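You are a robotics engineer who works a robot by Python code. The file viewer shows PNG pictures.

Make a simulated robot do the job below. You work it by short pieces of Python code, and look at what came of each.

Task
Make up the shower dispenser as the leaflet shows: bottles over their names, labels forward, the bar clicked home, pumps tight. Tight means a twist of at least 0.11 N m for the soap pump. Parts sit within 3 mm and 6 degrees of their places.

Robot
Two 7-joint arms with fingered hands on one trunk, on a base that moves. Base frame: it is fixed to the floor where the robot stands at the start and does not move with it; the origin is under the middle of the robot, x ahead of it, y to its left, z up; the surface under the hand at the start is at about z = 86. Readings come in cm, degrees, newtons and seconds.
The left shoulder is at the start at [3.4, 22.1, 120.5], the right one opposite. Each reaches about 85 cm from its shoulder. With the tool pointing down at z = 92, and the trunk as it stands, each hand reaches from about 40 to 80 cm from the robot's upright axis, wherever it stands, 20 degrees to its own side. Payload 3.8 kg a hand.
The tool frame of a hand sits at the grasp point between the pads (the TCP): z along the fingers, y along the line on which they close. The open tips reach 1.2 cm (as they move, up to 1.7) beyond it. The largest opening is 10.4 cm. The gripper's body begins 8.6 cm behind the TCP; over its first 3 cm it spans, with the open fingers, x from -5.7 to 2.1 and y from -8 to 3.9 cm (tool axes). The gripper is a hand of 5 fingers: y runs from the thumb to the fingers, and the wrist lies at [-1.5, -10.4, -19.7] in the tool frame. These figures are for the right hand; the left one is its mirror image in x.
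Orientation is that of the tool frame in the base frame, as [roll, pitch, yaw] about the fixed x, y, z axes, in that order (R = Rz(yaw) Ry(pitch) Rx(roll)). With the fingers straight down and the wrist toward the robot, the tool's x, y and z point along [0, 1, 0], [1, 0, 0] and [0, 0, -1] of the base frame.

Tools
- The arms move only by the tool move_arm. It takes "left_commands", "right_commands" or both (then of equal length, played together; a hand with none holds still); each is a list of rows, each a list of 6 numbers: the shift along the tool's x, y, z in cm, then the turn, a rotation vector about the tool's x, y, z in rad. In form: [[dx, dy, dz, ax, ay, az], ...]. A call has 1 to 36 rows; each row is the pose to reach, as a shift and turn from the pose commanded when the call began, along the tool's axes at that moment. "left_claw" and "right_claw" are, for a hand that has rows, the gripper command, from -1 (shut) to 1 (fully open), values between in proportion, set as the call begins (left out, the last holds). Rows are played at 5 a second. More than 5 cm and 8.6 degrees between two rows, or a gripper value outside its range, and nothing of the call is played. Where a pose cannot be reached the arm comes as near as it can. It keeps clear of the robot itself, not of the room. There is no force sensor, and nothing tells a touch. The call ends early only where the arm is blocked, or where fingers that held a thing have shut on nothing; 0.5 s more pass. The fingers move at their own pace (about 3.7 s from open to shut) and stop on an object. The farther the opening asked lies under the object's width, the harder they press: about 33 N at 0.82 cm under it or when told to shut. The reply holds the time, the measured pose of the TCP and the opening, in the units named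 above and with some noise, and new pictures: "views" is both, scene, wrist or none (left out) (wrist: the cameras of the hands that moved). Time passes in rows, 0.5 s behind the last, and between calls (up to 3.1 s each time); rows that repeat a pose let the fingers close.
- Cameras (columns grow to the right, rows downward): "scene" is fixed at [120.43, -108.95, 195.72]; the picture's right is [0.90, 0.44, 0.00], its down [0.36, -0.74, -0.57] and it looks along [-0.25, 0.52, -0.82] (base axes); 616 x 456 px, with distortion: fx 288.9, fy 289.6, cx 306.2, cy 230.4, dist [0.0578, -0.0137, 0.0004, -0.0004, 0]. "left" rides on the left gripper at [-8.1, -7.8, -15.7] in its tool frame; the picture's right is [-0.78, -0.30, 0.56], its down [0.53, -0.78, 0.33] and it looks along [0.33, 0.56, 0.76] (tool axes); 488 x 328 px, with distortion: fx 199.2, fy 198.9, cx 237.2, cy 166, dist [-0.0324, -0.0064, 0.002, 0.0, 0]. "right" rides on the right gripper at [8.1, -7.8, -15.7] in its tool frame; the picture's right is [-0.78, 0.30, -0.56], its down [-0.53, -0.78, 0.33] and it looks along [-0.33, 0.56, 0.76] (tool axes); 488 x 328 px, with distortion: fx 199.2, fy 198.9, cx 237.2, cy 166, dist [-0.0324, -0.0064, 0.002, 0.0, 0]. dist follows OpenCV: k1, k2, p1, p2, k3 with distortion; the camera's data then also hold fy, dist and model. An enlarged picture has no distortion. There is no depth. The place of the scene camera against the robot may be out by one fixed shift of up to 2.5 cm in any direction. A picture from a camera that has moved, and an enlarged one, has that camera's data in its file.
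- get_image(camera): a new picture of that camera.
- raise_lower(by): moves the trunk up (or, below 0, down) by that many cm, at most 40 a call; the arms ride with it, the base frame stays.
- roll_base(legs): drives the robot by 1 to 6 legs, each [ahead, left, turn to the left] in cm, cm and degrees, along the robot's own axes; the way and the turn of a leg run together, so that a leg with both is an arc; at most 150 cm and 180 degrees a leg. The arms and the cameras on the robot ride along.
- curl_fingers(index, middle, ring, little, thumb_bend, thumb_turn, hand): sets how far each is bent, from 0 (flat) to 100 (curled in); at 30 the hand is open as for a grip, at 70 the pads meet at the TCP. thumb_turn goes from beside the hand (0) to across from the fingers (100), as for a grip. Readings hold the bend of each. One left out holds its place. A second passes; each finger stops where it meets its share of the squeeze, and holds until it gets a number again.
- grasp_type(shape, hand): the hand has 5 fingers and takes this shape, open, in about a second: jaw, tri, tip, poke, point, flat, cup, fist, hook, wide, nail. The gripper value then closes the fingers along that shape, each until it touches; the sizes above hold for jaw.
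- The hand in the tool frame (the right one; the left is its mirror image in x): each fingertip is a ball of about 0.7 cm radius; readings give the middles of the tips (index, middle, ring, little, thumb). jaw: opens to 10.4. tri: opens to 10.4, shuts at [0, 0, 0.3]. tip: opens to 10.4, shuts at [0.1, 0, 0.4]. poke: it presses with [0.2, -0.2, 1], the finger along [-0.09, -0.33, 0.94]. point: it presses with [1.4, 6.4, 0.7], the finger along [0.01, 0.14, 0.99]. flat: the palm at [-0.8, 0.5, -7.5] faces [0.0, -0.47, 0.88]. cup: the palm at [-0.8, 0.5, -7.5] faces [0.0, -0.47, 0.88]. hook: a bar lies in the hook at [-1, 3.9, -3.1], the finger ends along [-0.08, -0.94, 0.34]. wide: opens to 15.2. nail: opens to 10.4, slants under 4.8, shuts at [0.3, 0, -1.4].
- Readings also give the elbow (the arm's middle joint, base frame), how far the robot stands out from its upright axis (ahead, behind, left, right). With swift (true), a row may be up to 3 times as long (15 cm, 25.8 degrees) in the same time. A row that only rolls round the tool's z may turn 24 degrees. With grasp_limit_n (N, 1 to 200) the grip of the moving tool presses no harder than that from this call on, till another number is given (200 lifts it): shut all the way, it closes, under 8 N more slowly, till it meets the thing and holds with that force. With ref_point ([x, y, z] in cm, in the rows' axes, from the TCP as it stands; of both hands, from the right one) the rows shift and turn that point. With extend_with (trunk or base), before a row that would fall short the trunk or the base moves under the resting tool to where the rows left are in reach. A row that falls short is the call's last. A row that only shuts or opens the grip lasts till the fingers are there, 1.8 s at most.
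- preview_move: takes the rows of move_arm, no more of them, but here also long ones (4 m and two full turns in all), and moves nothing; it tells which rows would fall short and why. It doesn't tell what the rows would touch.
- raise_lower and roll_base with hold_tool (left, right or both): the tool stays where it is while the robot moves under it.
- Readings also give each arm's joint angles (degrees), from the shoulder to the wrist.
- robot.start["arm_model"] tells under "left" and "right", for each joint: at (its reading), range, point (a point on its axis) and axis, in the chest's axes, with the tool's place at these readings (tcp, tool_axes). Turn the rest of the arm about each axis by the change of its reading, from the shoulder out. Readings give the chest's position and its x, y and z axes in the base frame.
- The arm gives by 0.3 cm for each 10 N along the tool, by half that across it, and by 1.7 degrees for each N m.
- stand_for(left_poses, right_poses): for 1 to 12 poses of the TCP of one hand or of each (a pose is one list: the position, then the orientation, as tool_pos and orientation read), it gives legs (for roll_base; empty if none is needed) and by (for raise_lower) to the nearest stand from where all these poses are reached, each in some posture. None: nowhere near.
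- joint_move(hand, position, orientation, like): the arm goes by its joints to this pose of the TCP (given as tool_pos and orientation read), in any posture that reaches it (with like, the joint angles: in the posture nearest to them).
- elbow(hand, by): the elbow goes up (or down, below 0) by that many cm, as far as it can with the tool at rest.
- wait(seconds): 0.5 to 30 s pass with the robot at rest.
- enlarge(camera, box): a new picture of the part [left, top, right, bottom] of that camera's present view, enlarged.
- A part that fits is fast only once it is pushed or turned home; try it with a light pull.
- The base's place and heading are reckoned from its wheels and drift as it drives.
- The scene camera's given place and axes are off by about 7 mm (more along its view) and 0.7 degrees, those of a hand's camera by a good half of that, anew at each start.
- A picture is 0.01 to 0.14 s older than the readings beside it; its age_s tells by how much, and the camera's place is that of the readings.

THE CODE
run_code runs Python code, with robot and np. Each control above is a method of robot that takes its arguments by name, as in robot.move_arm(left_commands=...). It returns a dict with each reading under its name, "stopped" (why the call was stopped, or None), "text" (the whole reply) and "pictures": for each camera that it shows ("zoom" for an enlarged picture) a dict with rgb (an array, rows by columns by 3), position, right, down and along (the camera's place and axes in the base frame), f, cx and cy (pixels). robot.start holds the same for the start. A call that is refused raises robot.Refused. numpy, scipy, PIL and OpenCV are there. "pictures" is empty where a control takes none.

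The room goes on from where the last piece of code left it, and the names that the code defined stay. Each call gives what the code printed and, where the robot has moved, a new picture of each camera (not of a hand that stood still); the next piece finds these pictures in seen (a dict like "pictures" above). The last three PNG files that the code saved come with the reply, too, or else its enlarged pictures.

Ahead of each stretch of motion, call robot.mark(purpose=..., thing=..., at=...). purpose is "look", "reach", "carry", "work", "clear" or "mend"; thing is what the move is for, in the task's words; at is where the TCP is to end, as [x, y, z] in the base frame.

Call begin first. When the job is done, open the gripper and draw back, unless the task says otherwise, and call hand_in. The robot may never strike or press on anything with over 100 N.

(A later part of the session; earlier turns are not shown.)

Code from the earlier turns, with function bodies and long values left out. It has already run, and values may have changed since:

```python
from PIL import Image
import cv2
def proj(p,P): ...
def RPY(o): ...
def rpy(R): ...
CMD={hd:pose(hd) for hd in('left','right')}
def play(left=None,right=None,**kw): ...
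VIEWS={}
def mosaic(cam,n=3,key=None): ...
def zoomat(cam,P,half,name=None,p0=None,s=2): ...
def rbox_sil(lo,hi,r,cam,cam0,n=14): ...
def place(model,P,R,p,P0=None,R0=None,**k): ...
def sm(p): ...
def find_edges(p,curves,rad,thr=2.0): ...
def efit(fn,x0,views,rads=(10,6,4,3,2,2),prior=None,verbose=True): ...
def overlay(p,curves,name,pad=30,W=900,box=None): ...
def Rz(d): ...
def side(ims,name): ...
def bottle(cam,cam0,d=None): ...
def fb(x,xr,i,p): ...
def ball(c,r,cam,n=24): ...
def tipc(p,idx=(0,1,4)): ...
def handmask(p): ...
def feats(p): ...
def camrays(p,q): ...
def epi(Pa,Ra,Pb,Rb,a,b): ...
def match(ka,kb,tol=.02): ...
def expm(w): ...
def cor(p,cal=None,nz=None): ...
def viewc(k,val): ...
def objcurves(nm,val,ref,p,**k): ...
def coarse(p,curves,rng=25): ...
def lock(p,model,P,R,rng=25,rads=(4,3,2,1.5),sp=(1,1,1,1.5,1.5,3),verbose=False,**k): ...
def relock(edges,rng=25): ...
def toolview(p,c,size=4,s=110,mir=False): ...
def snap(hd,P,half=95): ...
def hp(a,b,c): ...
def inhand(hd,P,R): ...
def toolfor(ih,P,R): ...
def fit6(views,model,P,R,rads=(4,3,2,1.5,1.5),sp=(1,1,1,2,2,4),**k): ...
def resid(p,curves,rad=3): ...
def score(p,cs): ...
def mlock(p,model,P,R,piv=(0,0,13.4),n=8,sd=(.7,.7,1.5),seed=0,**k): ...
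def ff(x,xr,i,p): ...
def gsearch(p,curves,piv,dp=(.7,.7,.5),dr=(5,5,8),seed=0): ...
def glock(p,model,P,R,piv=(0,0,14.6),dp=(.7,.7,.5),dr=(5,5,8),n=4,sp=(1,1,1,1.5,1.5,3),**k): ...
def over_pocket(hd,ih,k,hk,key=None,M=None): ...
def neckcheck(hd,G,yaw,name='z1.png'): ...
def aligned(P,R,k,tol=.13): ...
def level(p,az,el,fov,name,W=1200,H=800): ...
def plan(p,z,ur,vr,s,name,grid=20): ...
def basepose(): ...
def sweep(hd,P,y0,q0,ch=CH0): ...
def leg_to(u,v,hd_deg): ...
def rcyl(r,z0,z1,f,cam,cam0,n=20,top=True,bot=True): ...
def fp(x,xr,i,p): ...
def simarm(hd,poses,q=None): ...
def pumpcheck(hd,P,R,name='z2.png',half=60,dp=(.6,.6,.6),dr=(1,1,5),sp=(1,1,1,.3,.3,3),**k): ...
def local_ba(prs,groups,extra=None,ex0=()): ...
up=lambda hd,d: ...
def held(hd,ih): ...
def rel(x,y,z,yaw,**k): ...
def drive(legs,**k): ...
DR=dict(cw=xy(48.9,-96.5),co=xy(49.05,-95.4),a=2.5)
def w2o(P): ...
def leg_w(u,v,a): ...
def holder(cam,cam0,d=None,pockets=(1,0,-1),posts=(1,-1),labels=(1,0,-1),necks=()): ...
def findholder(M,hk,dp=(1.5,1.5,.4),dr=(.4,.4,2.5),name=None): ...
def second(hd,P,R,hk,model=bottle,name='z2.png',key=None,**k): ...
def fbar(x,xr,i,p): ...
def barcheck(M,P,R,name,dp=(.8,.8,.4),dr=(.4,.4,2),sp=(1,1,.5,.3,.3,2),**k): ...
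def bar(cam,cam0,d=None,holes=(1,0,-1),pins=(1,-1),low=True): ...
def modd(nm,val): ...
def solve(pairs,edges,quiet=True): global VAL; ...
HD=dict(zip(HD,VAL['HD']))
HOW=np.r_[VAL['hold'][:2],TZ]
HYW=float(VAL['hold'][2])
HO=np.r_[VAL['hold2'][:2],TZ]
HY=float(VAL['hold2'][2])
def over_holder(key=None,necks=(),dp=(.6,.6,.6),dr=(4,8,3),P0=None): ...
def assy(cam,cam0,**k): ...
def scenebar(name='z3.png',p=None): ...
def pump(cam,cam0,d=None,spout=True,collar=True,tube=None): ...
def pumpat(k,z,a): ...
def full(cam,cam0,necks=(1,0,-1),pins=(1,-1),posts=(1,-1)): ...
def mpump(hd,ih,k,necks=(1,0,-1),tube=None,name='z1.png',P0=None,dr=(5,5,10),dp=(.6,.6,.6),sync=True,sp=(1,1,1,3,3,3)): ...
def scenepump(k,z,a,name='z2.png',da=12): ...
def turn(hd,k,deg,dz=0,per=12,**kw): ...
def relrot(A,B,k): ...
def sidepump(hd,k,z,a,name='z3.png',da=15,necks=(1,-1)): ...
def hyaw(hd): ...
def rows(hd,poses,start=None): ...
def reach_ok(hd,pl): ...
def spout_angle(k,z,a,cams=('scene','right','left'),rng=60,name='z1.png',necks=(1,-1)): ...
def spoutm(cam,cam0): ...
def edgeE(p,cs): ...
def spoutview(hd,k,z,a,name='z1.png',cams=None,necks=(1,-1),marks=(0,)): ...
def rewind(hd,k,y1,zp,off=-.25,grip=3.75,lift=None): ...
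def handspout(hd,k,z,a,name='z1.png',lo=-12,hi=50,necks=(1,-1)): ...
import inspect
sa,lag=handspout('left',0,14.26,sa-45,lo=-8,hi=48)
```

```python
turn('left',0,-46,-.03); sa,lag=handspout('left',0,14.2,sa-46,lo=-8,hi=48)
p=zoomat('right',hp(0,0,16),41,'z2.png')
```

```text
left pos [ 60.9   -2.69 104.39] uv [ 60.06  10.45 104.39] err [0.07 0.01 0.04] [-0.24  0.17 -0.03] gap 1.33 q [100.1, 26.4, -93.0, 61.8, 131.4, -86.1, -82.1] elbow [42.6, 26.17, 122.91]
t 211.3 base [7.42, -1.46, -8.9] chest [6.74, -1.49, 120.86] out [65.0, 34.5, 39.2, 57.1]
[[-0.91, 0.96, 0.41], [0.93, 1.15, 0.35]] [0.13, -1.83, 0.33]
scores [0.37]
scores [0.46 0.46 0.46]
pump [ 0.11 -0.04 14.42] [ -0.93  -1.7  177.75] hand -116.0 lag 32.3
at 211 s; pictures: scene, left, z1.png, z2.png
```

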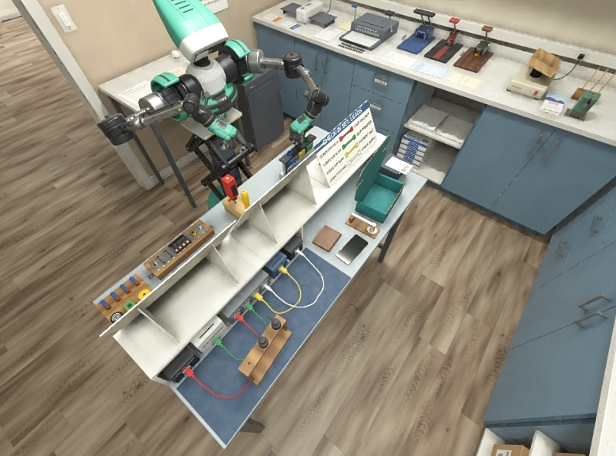

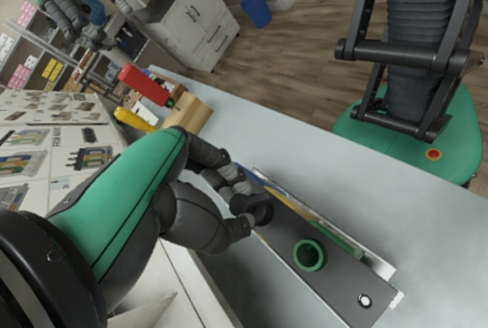

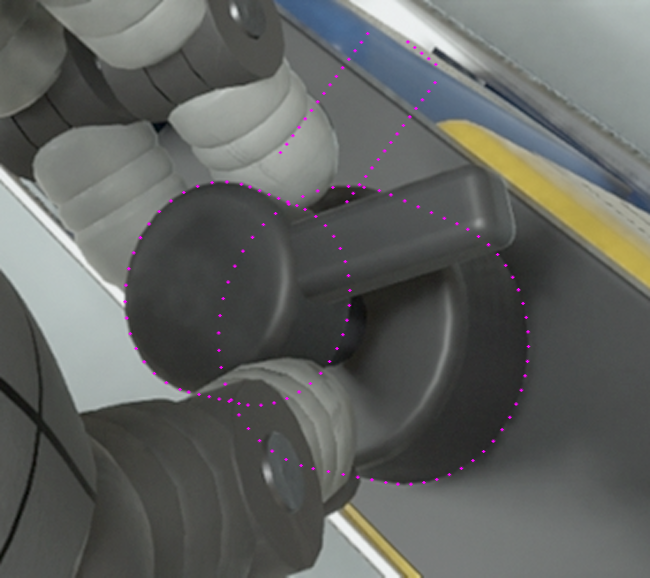

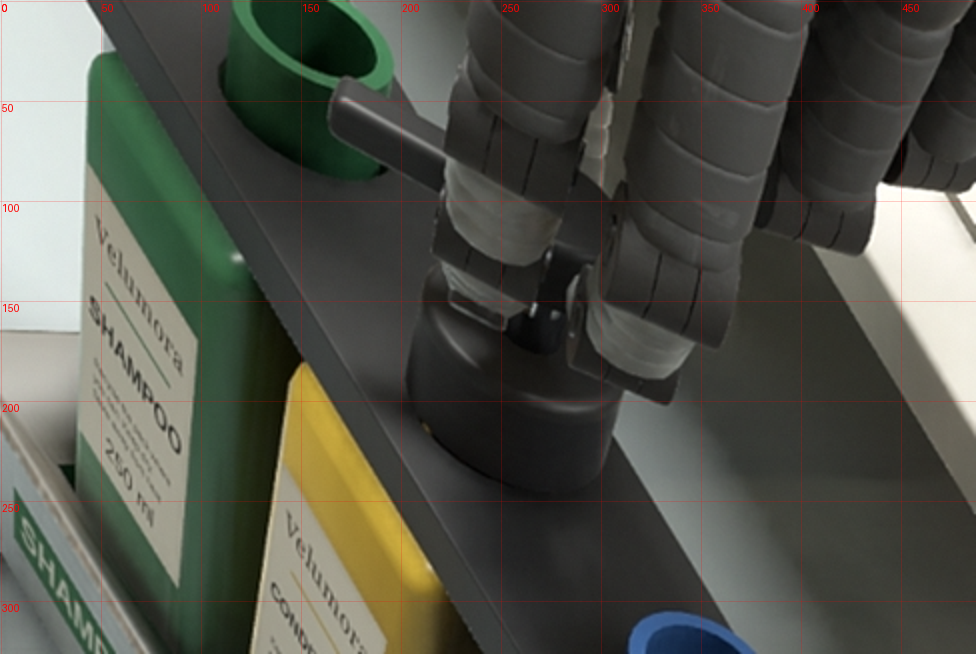

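```python
sa=-214.6
sa2,lag=handspout('left',0,14.3,sa,lo=-6,hi=8)
sidepump('right',0,14.25,sa,name='z3.png',da=8)
scenepump(0,14.36,sa,da=8)
```

```text
scores [0.42]
scores [0.53 0.53 0.53]
pump [ 0.16 -0.04 14.31] [ -0.05  -2.2  141.09] hand -116.0 lag -4.3
scores [0.51 0.51]
scores [0.45 0.45]
side: pump [ 0.11 -0.13 14.41] [  1.23   0.74 150.43]
scores [0.37 0.36]
scene: pump [ 0.09  0.15 13.85] [  0.35  -0.42 160.46]
at 211 s; pictures: z1.png, z3.png, z2.png
```

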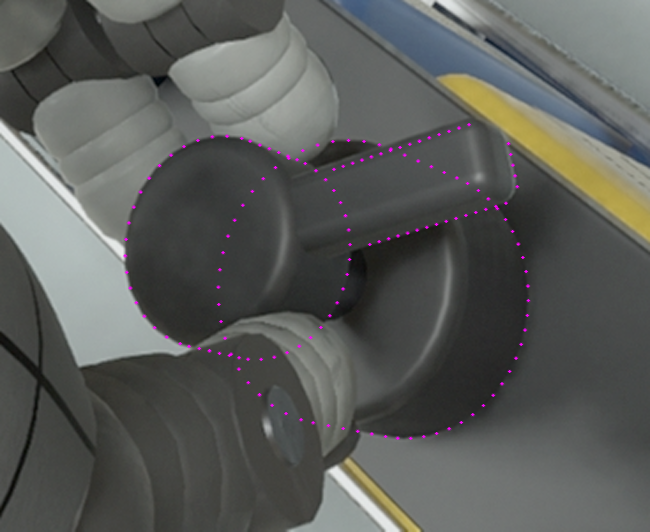

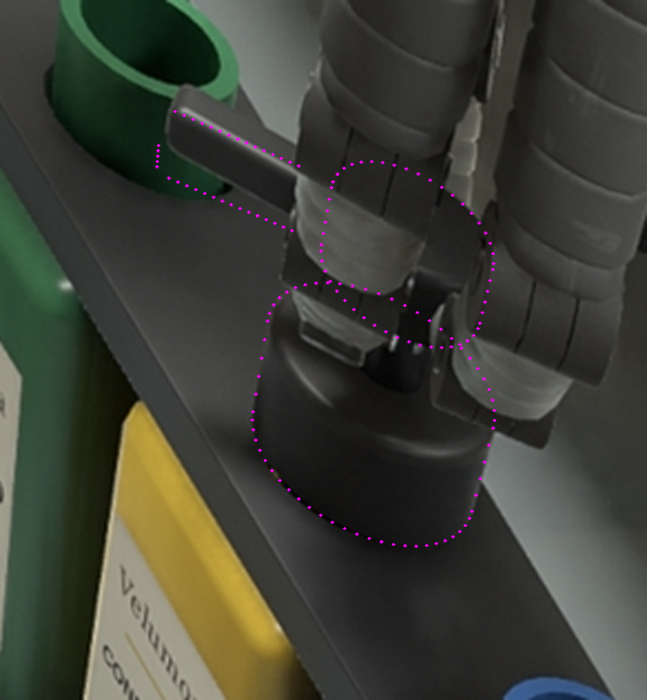

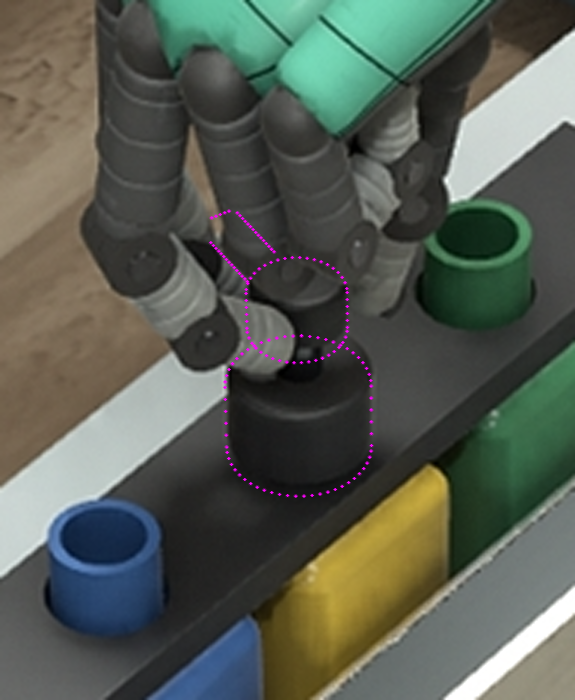

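```python
print(list(VIEWS.keys()))
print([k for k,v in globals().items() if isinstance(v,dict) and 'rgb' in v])
print(HD)
def avgzoom(cam,P,half,n=4):
    ps=[zoomat(cam,P,half) for _ in range(n)]; q=dict(ps[0]); 
    acc=np.zeros(ps[0]['rgb'].shape,np.float32)
    for p in ps:
        s=q['f']/p['f']; M=np.array([[s,0,q['cx']-s*p['cx']],[0,s,q['cy']-s*p['cy']]]); acc+=cv2.warpAffine(p['rgb'].astype(np.float32),M,acc.shape[1::-1],flags=cv2.INTER_CUBIC,borderMode=cv2.BORDER_REPLICATE)
    q['rgb']=(acc/n).clip(0,255).astype(np.uint8); q['fl']=acc/n; return q
Z594=avgzoom('right',hp(0,0,15.5),30,6)
im=(255*(Z594['fl']/255.).clip(0,1)**.55).astype(np.uint8); Image.fromarray(im).resize((im.shape[1]*2,im.shape[0]*2),Image.BICUBIC).save('z1.png')
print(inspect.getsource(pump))
```

```text
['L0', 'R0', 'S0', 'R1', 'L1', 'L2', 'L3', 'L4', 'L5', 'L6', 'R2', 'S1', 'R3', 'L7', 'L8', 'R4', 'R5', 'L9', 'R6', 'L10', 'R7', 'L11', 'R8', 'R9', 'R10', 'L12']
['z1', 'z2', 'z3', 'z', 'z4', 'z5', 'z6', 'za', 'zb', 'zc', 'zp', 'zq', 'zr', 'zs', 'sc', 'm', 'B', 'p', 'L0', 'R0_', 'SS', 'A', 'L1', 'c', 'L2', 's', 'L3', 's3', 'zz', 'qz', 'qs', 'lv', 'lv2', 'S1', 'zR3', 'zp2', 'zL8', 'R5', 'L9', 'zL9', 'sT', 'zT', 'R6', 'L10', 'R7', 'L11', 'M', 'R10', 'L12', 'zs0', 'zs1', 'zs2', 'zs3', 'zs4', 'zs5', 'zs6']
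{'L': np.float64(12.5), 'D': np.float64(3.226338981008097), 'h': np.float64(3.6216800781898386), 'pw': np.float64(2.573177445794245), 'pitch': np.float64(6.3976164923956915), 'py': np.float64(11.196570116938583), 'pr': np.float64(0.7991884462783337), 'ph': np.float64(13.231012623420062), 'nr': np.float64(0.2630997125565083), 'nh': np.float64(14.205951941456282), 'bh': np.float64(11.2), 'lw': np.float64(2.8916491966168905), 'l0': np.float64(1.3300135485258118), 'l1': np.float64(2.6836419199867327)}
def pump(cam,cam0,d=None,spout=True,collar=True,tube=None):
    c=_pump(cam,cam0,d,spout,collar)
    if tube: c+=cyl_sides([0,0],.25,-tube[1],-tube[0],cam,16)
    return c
at 211 s; pictures: z1.png
```

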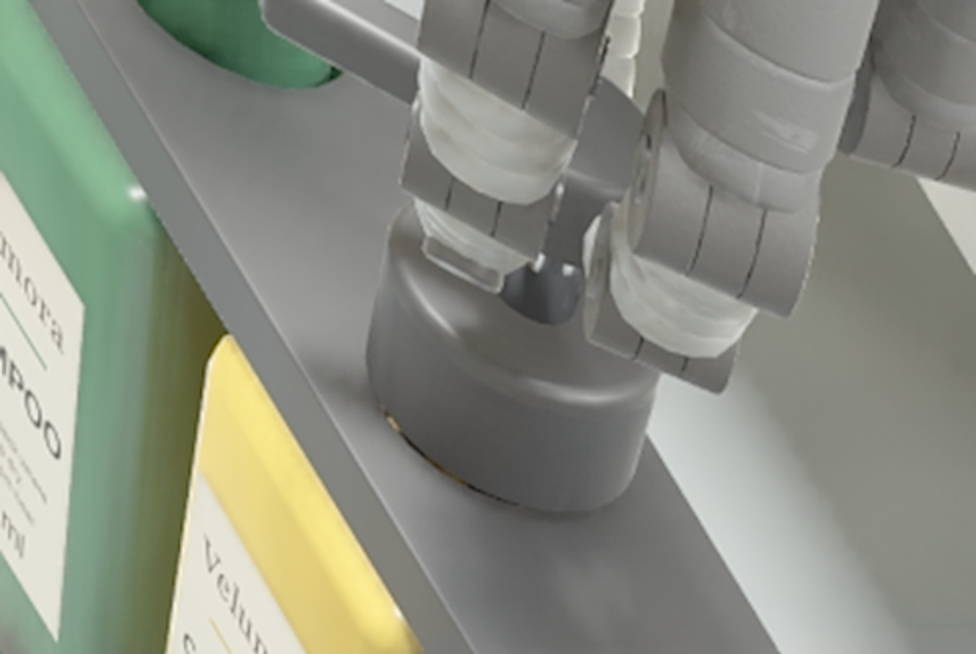

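```python
robot.mark(purpose='work',thing='soap pump on the middle bottle',at=[float(v) for v in CMD['left'][0]])
r=play(left=[CMD['left']],left_claw=-0.1)
Z594b=avgzoom('right',hp(0,0,15.5),30,6)
def gam(Z,name=None,g=.55,s=2):
    im=(255*(Z['fl']/255.).clip(0,1)**g).astype(np.uint8); I=Image.fromarray(im).resize((im.shape[1]*s,im.shape[0]*s),Image.BICUBIC)
    if name: I.save(name)
    return I
gam(Z594b,'z2.png')
sa,lag=handspout('left',0,14.3,-216,lo=-6,hi=8)
sidepump('right',0,14.3,sa,name='z3.png',da=4)
```

```text
left pos [ 60.87  -2.67 104.47] uv [ 60.02  10.46 104.47] err [0.04 0.03 0.12] [-0.16  0.12  0.07] gap 4.72 q [100.2, 26.3, -93.0, 61.8, 131.4, -86.1, -82.0] elbow [42.6, 26.17, 122.91]
t 213.0 base [7.41, -1.46, -8.9] chest [6.74, -1.49, 120.87] out [65.0, 34.5, 39.2, 57.1]
scores [0.32]
scores [0.56 0.55 0.55]
pump [ 0.08 -0.18 13.87] [ -0.3    0.02 142.56] hand -116.0 lag -1.4
scores [0.55 0.55]
scores [0.47 0.47]
side: pump [ 0.01  0.   14.31] [  0.09   0.33 139.48]
at 213 s; pictures: scene, left, z2.png, z1.png, z3.png
```

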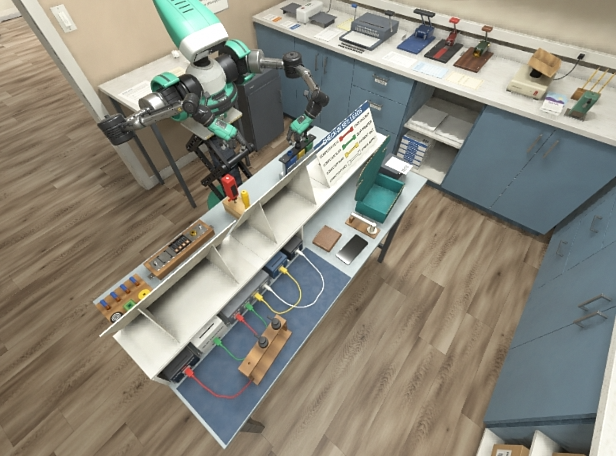

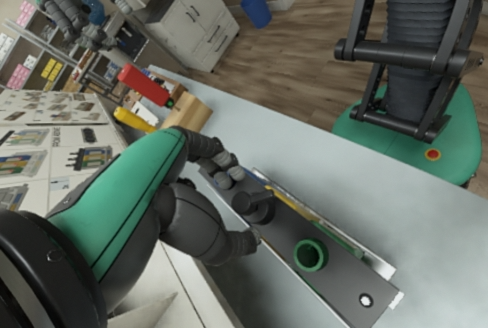

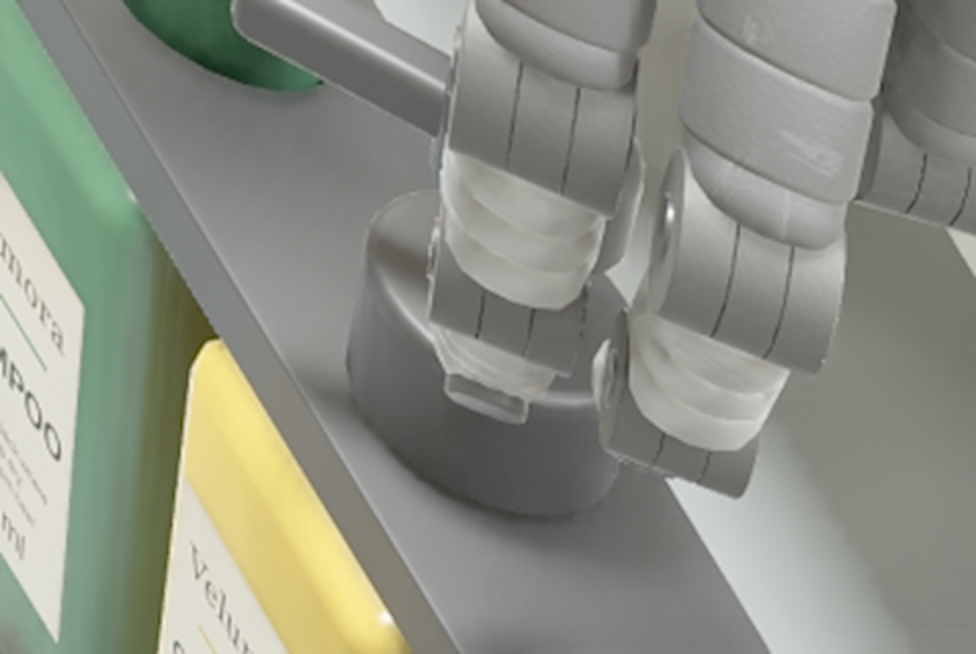

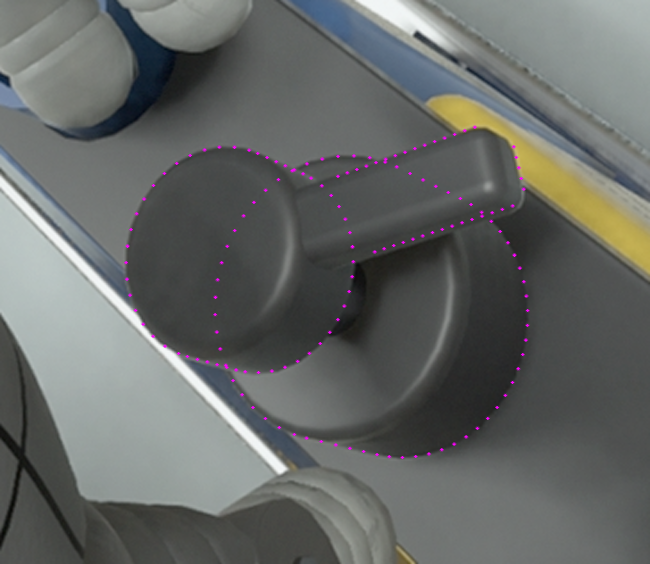

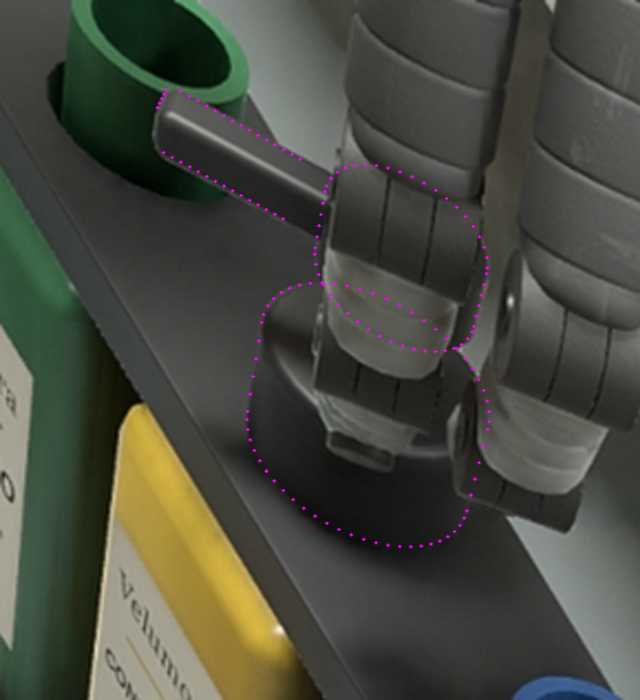

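```python
for k_,v in list(globals().items())+list(VIEWS.items()):
    if isinstance(v,dict) and 'rgb' in v and np.linalg.norm(np.array(v['position'])-Z594b['position'])<1: print(k_,v['rgb'].shape,round(v['f']))
for y1 in (60,65):
    pl=rewind('left',0,y1,14.31); print(len(pl)); reach_ok('left',pl)
```

```text
p (327, 488, 3) 1044
Z594 (327, 488, 3) 1414
Z594b (327, 488, 3) 1414
24
every row is in reach
25
every row is in reach
at 213 s; pictures: scene
```

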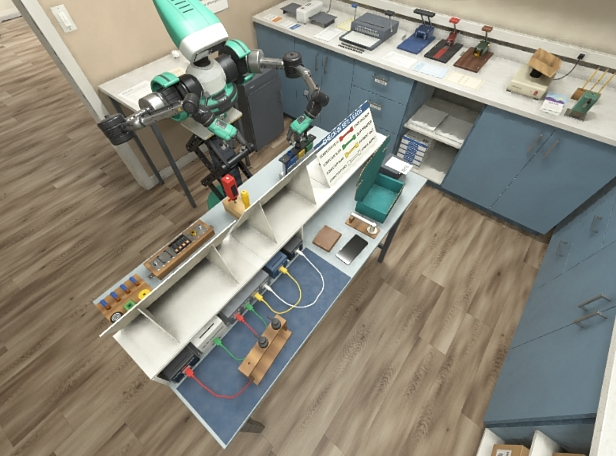

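```python
pl=rewind('left',0,58,14.31)
robot.mark(purpose='work',thing='soap pump on the middle bottle',at=[float(v) for v in pl[-1][0]])
r=play(left=pl); print(r['left_fingertips'])
Z594c=avgzoom('right',hp(0,0,15.5),30,6); gam(Z594c,'z2.png')
sidepump('right',0,14.3,141,name='z3.png',da=4)
_=mpump('left',None,0,necks=(1,-1),P0=pumpat(0,14.31,HY+141),sync=False,dr=(1,1,5),dp=(.6,.6,.4),sp=(1,1,1,.3,.3,3))
```

```text
left pos [ 60.98  -2.17 104.59] uv [ 60.02  10.98 104.59] err [-0.04  0.08  0.13] [-0.16  0.27 -0.13] gap 4.72 q [124.4, 13.2, -120.2, 88.5, 89.7, -91.0, 124.3] elbow [40.61, 20.03, 133.51]
t 218.2 base [7.41, -1.46, -8.9] chest [6.74, -1.47, 120.87] out [57.8, 34.5, 33.8, 57.0]
[[-0.86, 2.96, 0.48], [0.89, 3.02, 0.41], [2.54, -0.86, -5.48], [3.65, -0.73, -6.19], [0.0, -3.06, 0.22]]
scores [0.59 0.58]
scores [0.44 0.44]
side: pump [-0.05 -0.08 14.37] [ -0.18  -0.51 139.76]
scores [0.54 0.54]
scores [0.54 0.54 0.53]
holder [-0.71  0.01  0.11] | pump rel [ 0.02  0.01 14.19] [ -1.56   2.07 141.3 ] tip [ 0.46 -0.    4.5 ] | in hand [ 0.08 -0.34  4.27] tcp [ 0.1   0.24 18.47] cmd [ 0.13  0.21 18.44] hand yaw 58.0
at 218 s; pictures: scene, left, z2.png, z3.png, z1.png
```

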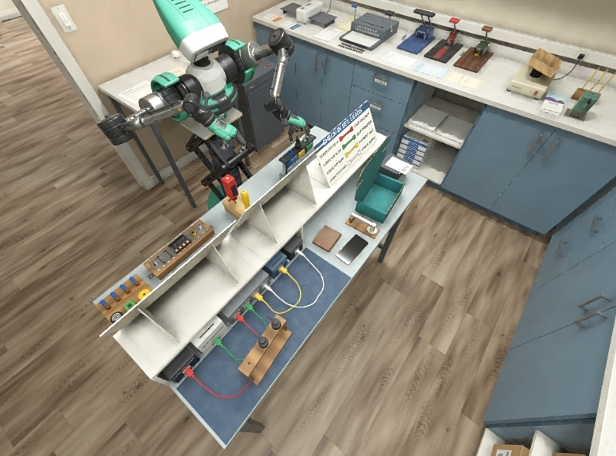

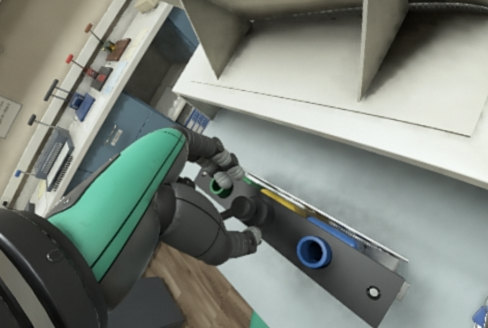

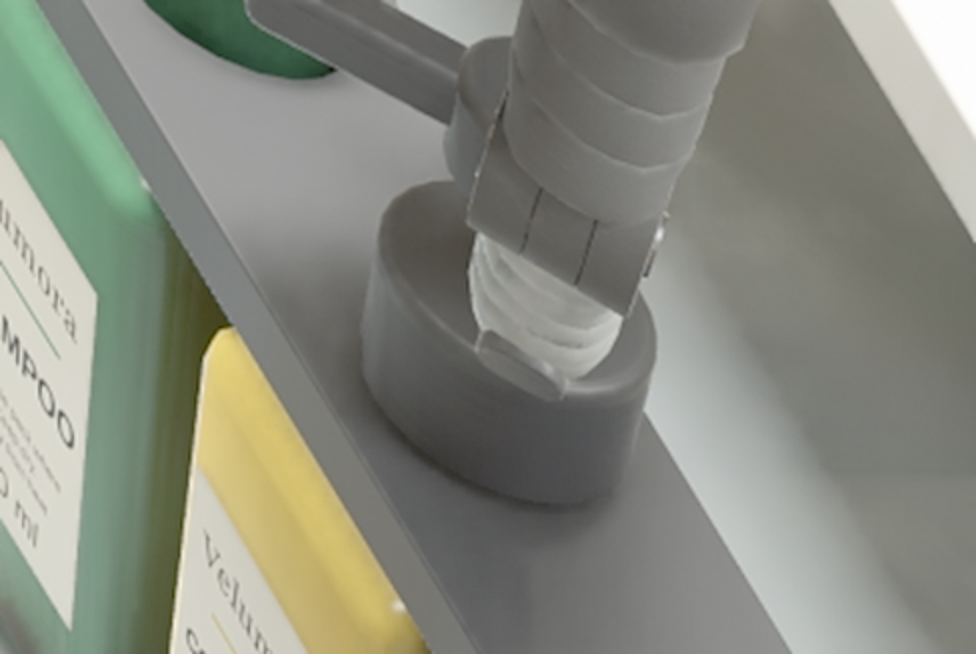

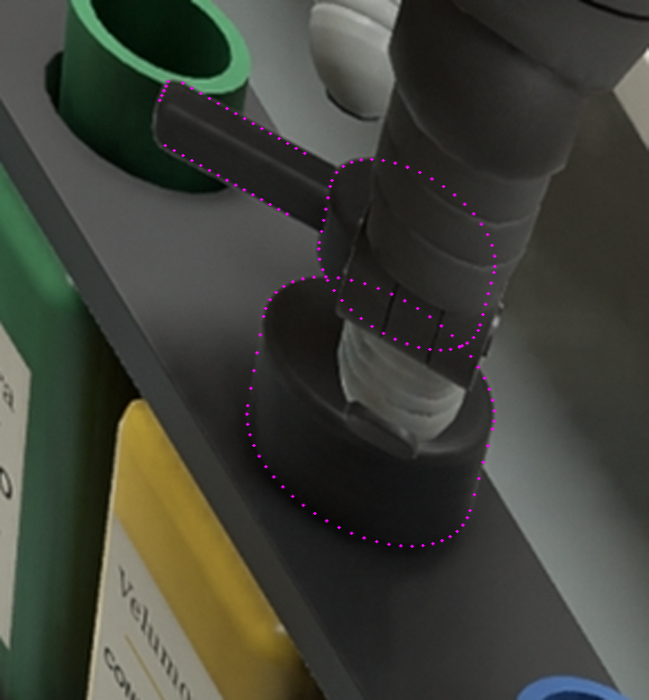

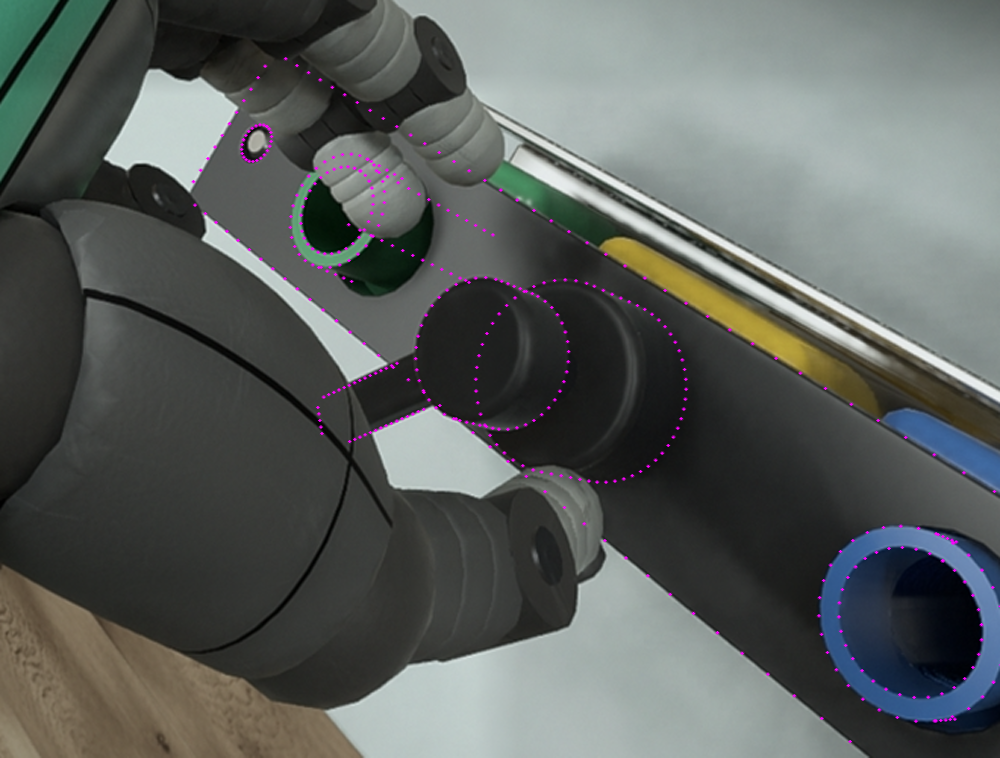

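```python
r=play(left=[CMD['left']],left_claw=-1,grasp_limit_n=14); print(r['left_fingertips'])
turn('left',0,-65,-.04); sa,lag=handspout('left',0,14.28,140.5-65,lo=-6,hi=40)
sidepump('right',0,14.3,sa,name='z3.png',da=6)
Z660=avgzoom('right',hp(0,0,15.5),30,6); gam(Z660,'z2.png')
```

```text
left pos [ 60.96  -2.22 104.57] uv [ 60.01  10.92 104.57] err [-0.06  0.03  0.11] [-0.09  0.35 -0.23] gap 1.36 q [124.4, 13.2, -120.2, 88.5, 89.7, -90.9, 124.3] elbow [40.16, 19.61, 133.47]
t 220.7 base [7.41, -1.46, -8.9] chest [6.73, -1.5, 120.87] out [57.2, 34.5, 33.8, 57.1]
[[-0.93, 1.01, 0.39], [0.92, 1.2, 0.27], [2.47, -0.68, -5.93], [3.57, -0.71, -6.49], [0.11, -1.63, 0.24]]
left pos [ 61.02  -2.57 104.43] uv [ 60.15  10.59 104.43] err [-0.08 -0.06  0.01] [-0.26  0.18 -0.13] gap 1.45 q [125.5, 35.7, -119.5, 107.1, 75.4, -55.6, 70.1] elbow [38.35, 30.89, 132.13]
t 223.2 base [7.41, -1.46, -8.9] chest [6.61, -1.45, 120.96] out [58.8, 34.5, 44.5, 57.1]
[[-0.93, 1.01, 0.39], [0.92, 1.2, 0.27]] [-0.13, -1.68, 0.27]
scores [0.49]
scores [0.49 0.49 0.49]
pump [ 0.17  0.12 14.01] [ 0.83  0.96 79.55] hand -7.0 lag 4.0
scores [0.5  0.49]
scores [0.59 0.57]
side: pump [-0.02 -0.11 14.52] [-0.94  0.93 79.42]
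at 223 s; pictures: scene, left, z1.png, z3.png, z2.png
```

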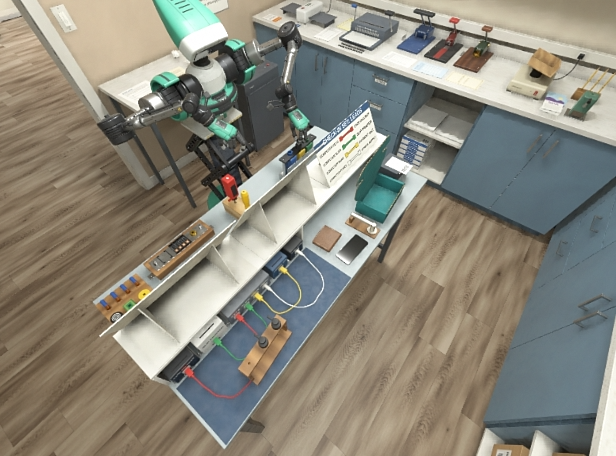

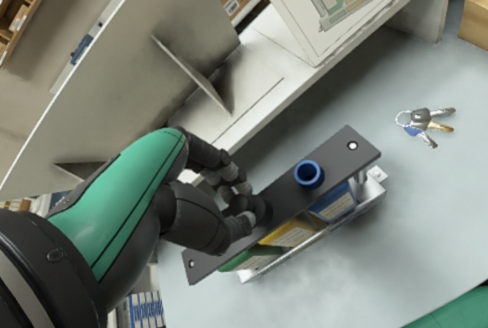

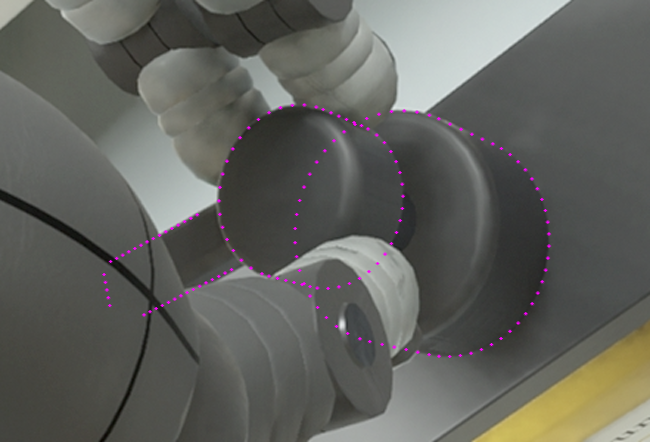

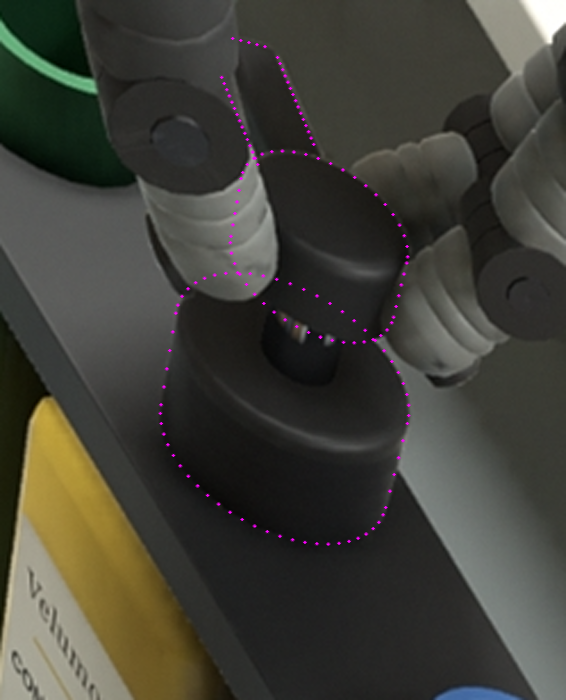

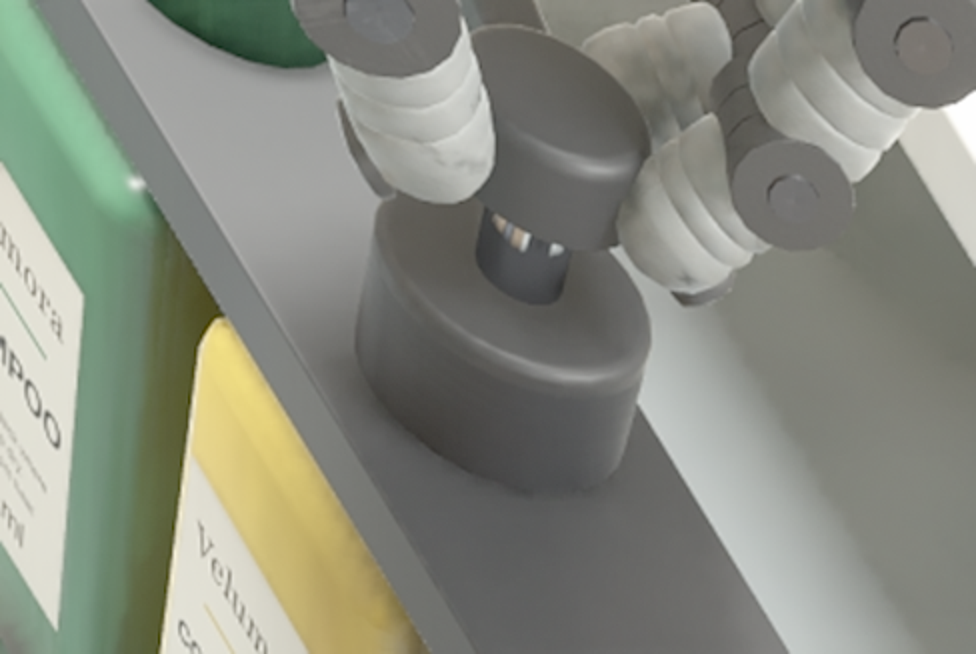

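```python
turn('left',0,-35,-.02); sa,lag=handspout('left',0,14.25,sa-35,lo=-4,hi=37)
sidepump('right',0,14.3,sa,name='z3.png',da=6)
Z695=avgzoom('right',hp(0,0,15.5),30,6); gam(Z695,'z2.png')
```

```text
left pos [ 60.95  -2.59 104.45] uv [ 60.08  10.56 104.45] err [-0.06  0.04  0.05] [-0.14  0.02 -0.13] gap 1.42 q [119.3, 42.5, -114.3, 101.4, 97.2, -43.7, 15.3] elbow [38.54, 34.08, 129.07]
t 224.6 base [7.41, -1.46, -8.9] chest [6.69, -1.57, 120.89] out [59.2, 34.5, 47.4, 57.1]
[[-0.93, 1.01, 0.39], [0.92, 1.2, 0.27]] [0.04, -1.67, 0.38]
scores [0.52]
scores [0.45 0.45 0.44]
pump [ 0.15  0.12 14.16] [-0.05  0.88 69.5 ] hand -42.0 lag 24.9
scores [0.49 0.49]
scores [0.46 0.44]
side: pump [ 0.11  0.   14.24] [ 0.39 -0.16 63.68]
at 225 s; pictures: scene, left, z1.png, z3.png, z2.png
```

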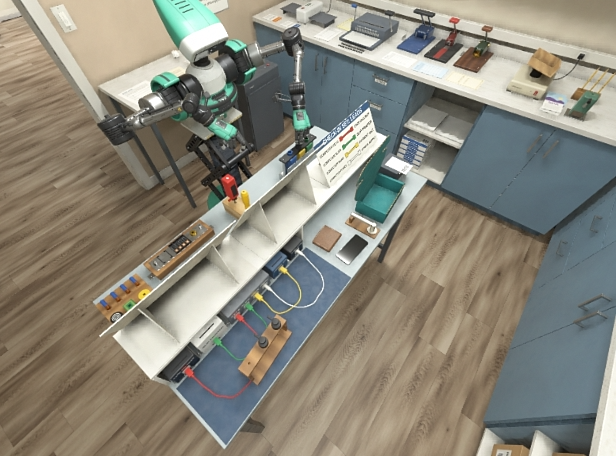

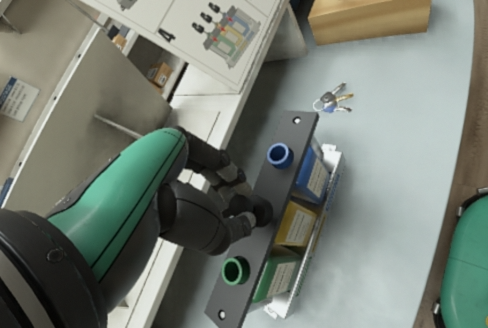

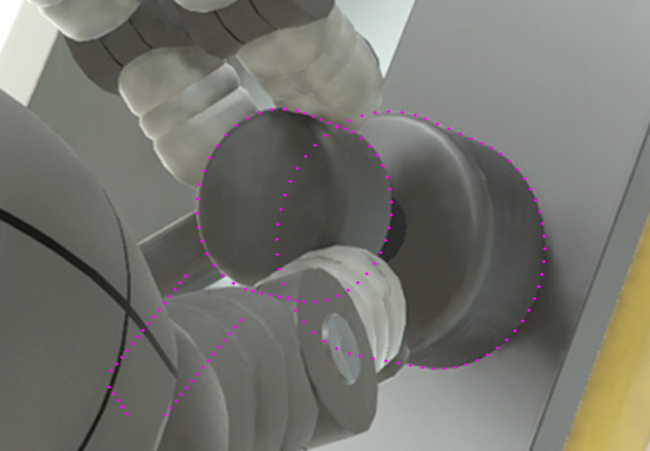

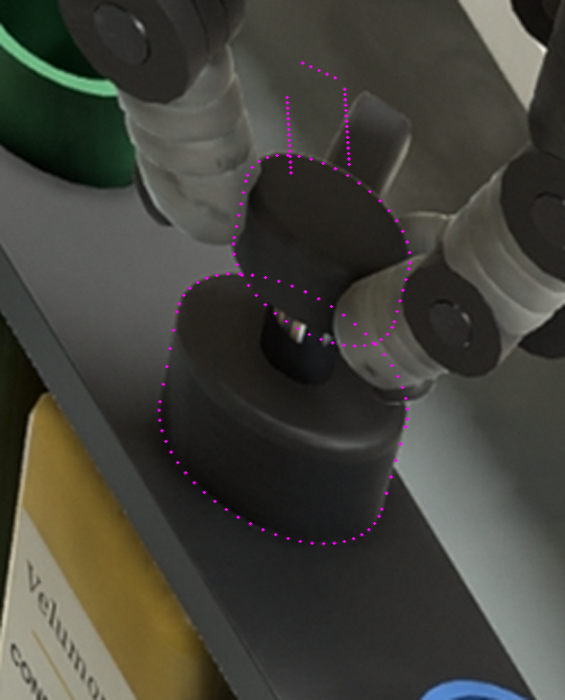

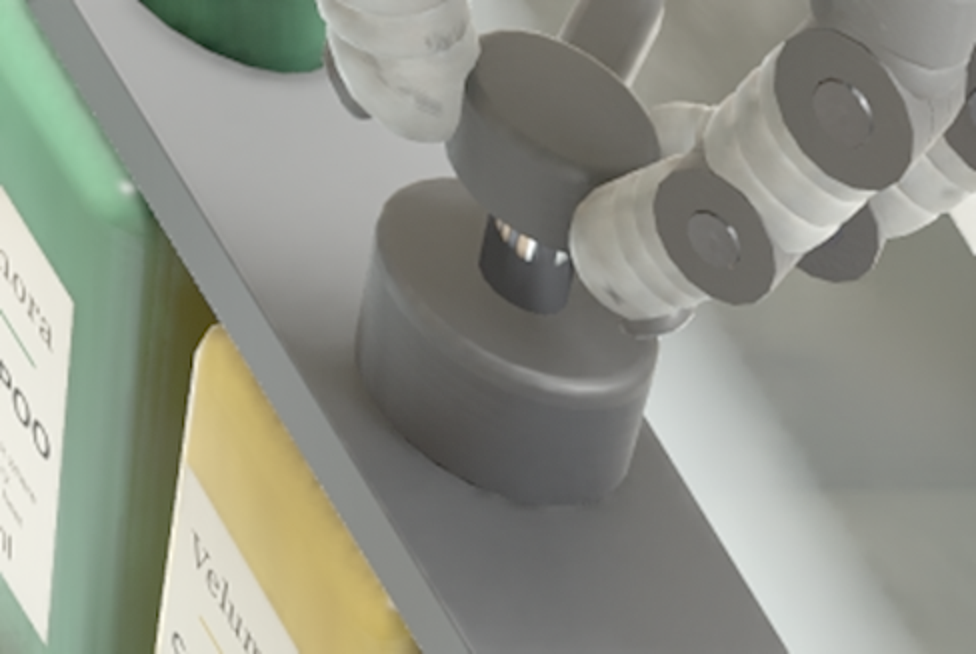

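```python
def spoutscan(cm,k,z,a,lo=-8,hi=40,necks=(1,-1),hold=None):
    if cm=='scene': q=cor(avgzoom('scene',HOW+Rz(HYW)@[0,k*6.4,17],36,3)); Ph,Rh=HOW+[0,0,.12],Rz(HYW)
    else:
        q=cor(mosaic(cm,4)); Ph,Rh=glock(q,full,HO,Rz(HY),piv=(0,0,14),dp=(.8,.8,.4),dr=(.3,.3,.6),sp=(.3,.3,.3,.2,.2,.2),n=2,necks=necks); q=cor(avgzoom(cm,Ph+Rh@[0,k*6.4,17],44,3))
    o=Ph+Rh@[0,k*HD['pitch'],0]; P,R=glock(q,pump,o+Rh@[0,0,z],Rh,piv=(0,0,1),dp=(.25,.25,.3),dr=(1,1,.01),sp=(.2,.2,.3,1,1,.01),n=2,spout=False)
    R=R@Rz(-rpy(Rh.T@R)[2])
    q2=dict(q,rgb=(255*(q['fl']/255.).clip(0,1)**.55).astype(np.uint8)); 
    for kk in [kk for kk in q2 if kk not in('rgb','position','right','down','along','f','cx','cy','cam','tool','cmd')]: q2.pop(kk)
    sm(q2); A=np.arange(a+lo,a+hi+.1,.5); s=np.array([score(q2,place(spoutm,P,R@Rz(t),q2)) for t in A]); b=A[s.argmax()]
    print(cm,'holder',Ph-HO,round(rpy(Rh)[2]-HY,2),'pump',Rh.T@(P-o),'spout',b,'lag',b-a,'score',s.max().round(2),'next',s[abs(A-b)>7].max().round(2))
    c=proj(q,P+[0,0,3])[0]; w=q['f']*4.4/((P-q['position'])@q['along'])
    return b,overlay(q2,place(pump,P,R@Rz(b),q2),None,W=560,box=[int(v) for v in np.r_[np.maximum(c-w,0),np.minimum(c+w,q['rgb'].shape[1::-1])]])
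def spouts(k,z,a,cams=('left','right'),name='z1.png',**kw):
    o=[spoutscan(cm,k,z,a,**kw) for cm in cams]; side([t[1] for t in o],name); return [t[0] for t in o]
print(spouts(0,14.25,44.5))
```

```text
scores [0.52 0.52]
scores [0.51 0.51]
left holder [-0.07 -0.26  0.09] -0.05 pump [ 0.17  0.11 14.1 ] spout 45.0 lag 0.5 score 0.36 next 0.17
scores [0.58 0.58]
scores [0.56 0.55]
right holder [-0.22  0.04  0.24] -0.13 pump [ 0.36  0.33 13.88] spout 48.0 lag 3.5 score 0.5 next 0.36
[np.float64(45.0), np.float64(48.0)]
at 225 s; pictures: z1.png
```

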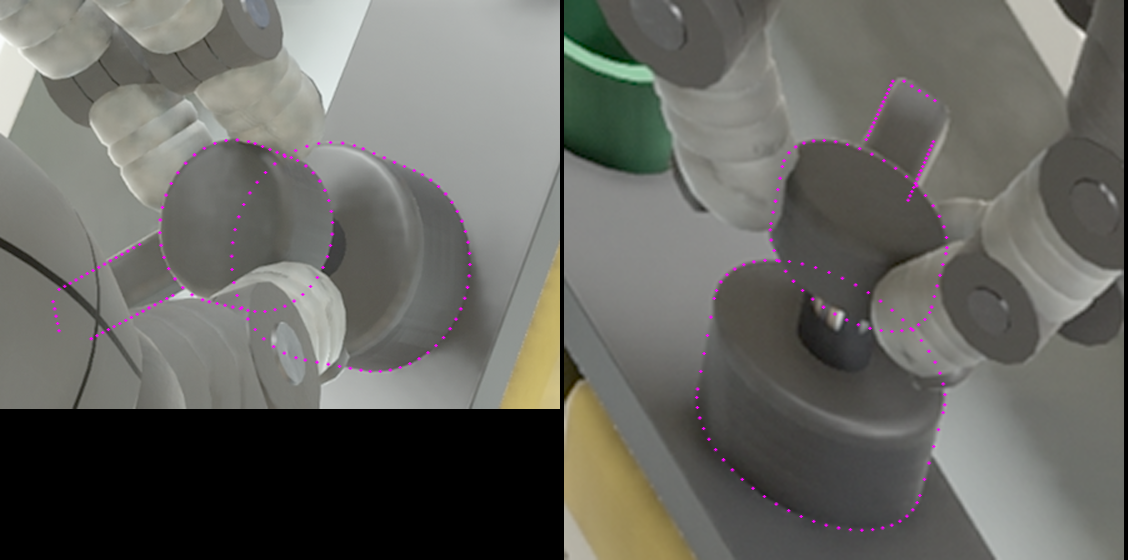

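```python
turn('left',0,-55,-.03); sa=45-55; print(spouts(0,14.2,sa,hi=56))
Z746=avgzoom('right',hp(0,0,15.5),30,6); gam(Z746,'z2.png')
```

```text
left pos [ 60.8   -2.7  104.35] uv [ 59.96  10.42 104.35] err [ 0.01 -0.02 -0.02] [-0.29  0.08  0.27] gap 1.33 q [102.4, 34.5, -95.7, 75.0, 129.0, -71.2, -62.8] elbow [41.53, 29.57, 123.5]
t 226.2 base [7.41, -1.46, -8.9] chest [6.61, -1.43, 120.79] out [61.2, 34.5, 43.3, 57.0]
[[-0.93, 1.01, 0.39], [0.88, 1.06, 0.28]] [-0.52, -1.65, 0.25]
scores [0.4 0.4]
scores [0.54 0.54]
left holder [ 0.07 -0.2   0.13] 0.13 pump [ 0.01 -0.08 14.14] spout -15.5 lag -5.5 score 0.22 next 0.21
scores [0.58 0.58]
scores [0.5 0.5]
right holder [-0.14  0.15  0.09] -0.04 pump [ 0.2   0.28 13.83] spout 10.5 lag 20.5 score 0.4 next 0.38
[np.float64(-15.5), np.float64(10.5)]
at 226 s; pictures: scene, left, z1.png, z2.png
```

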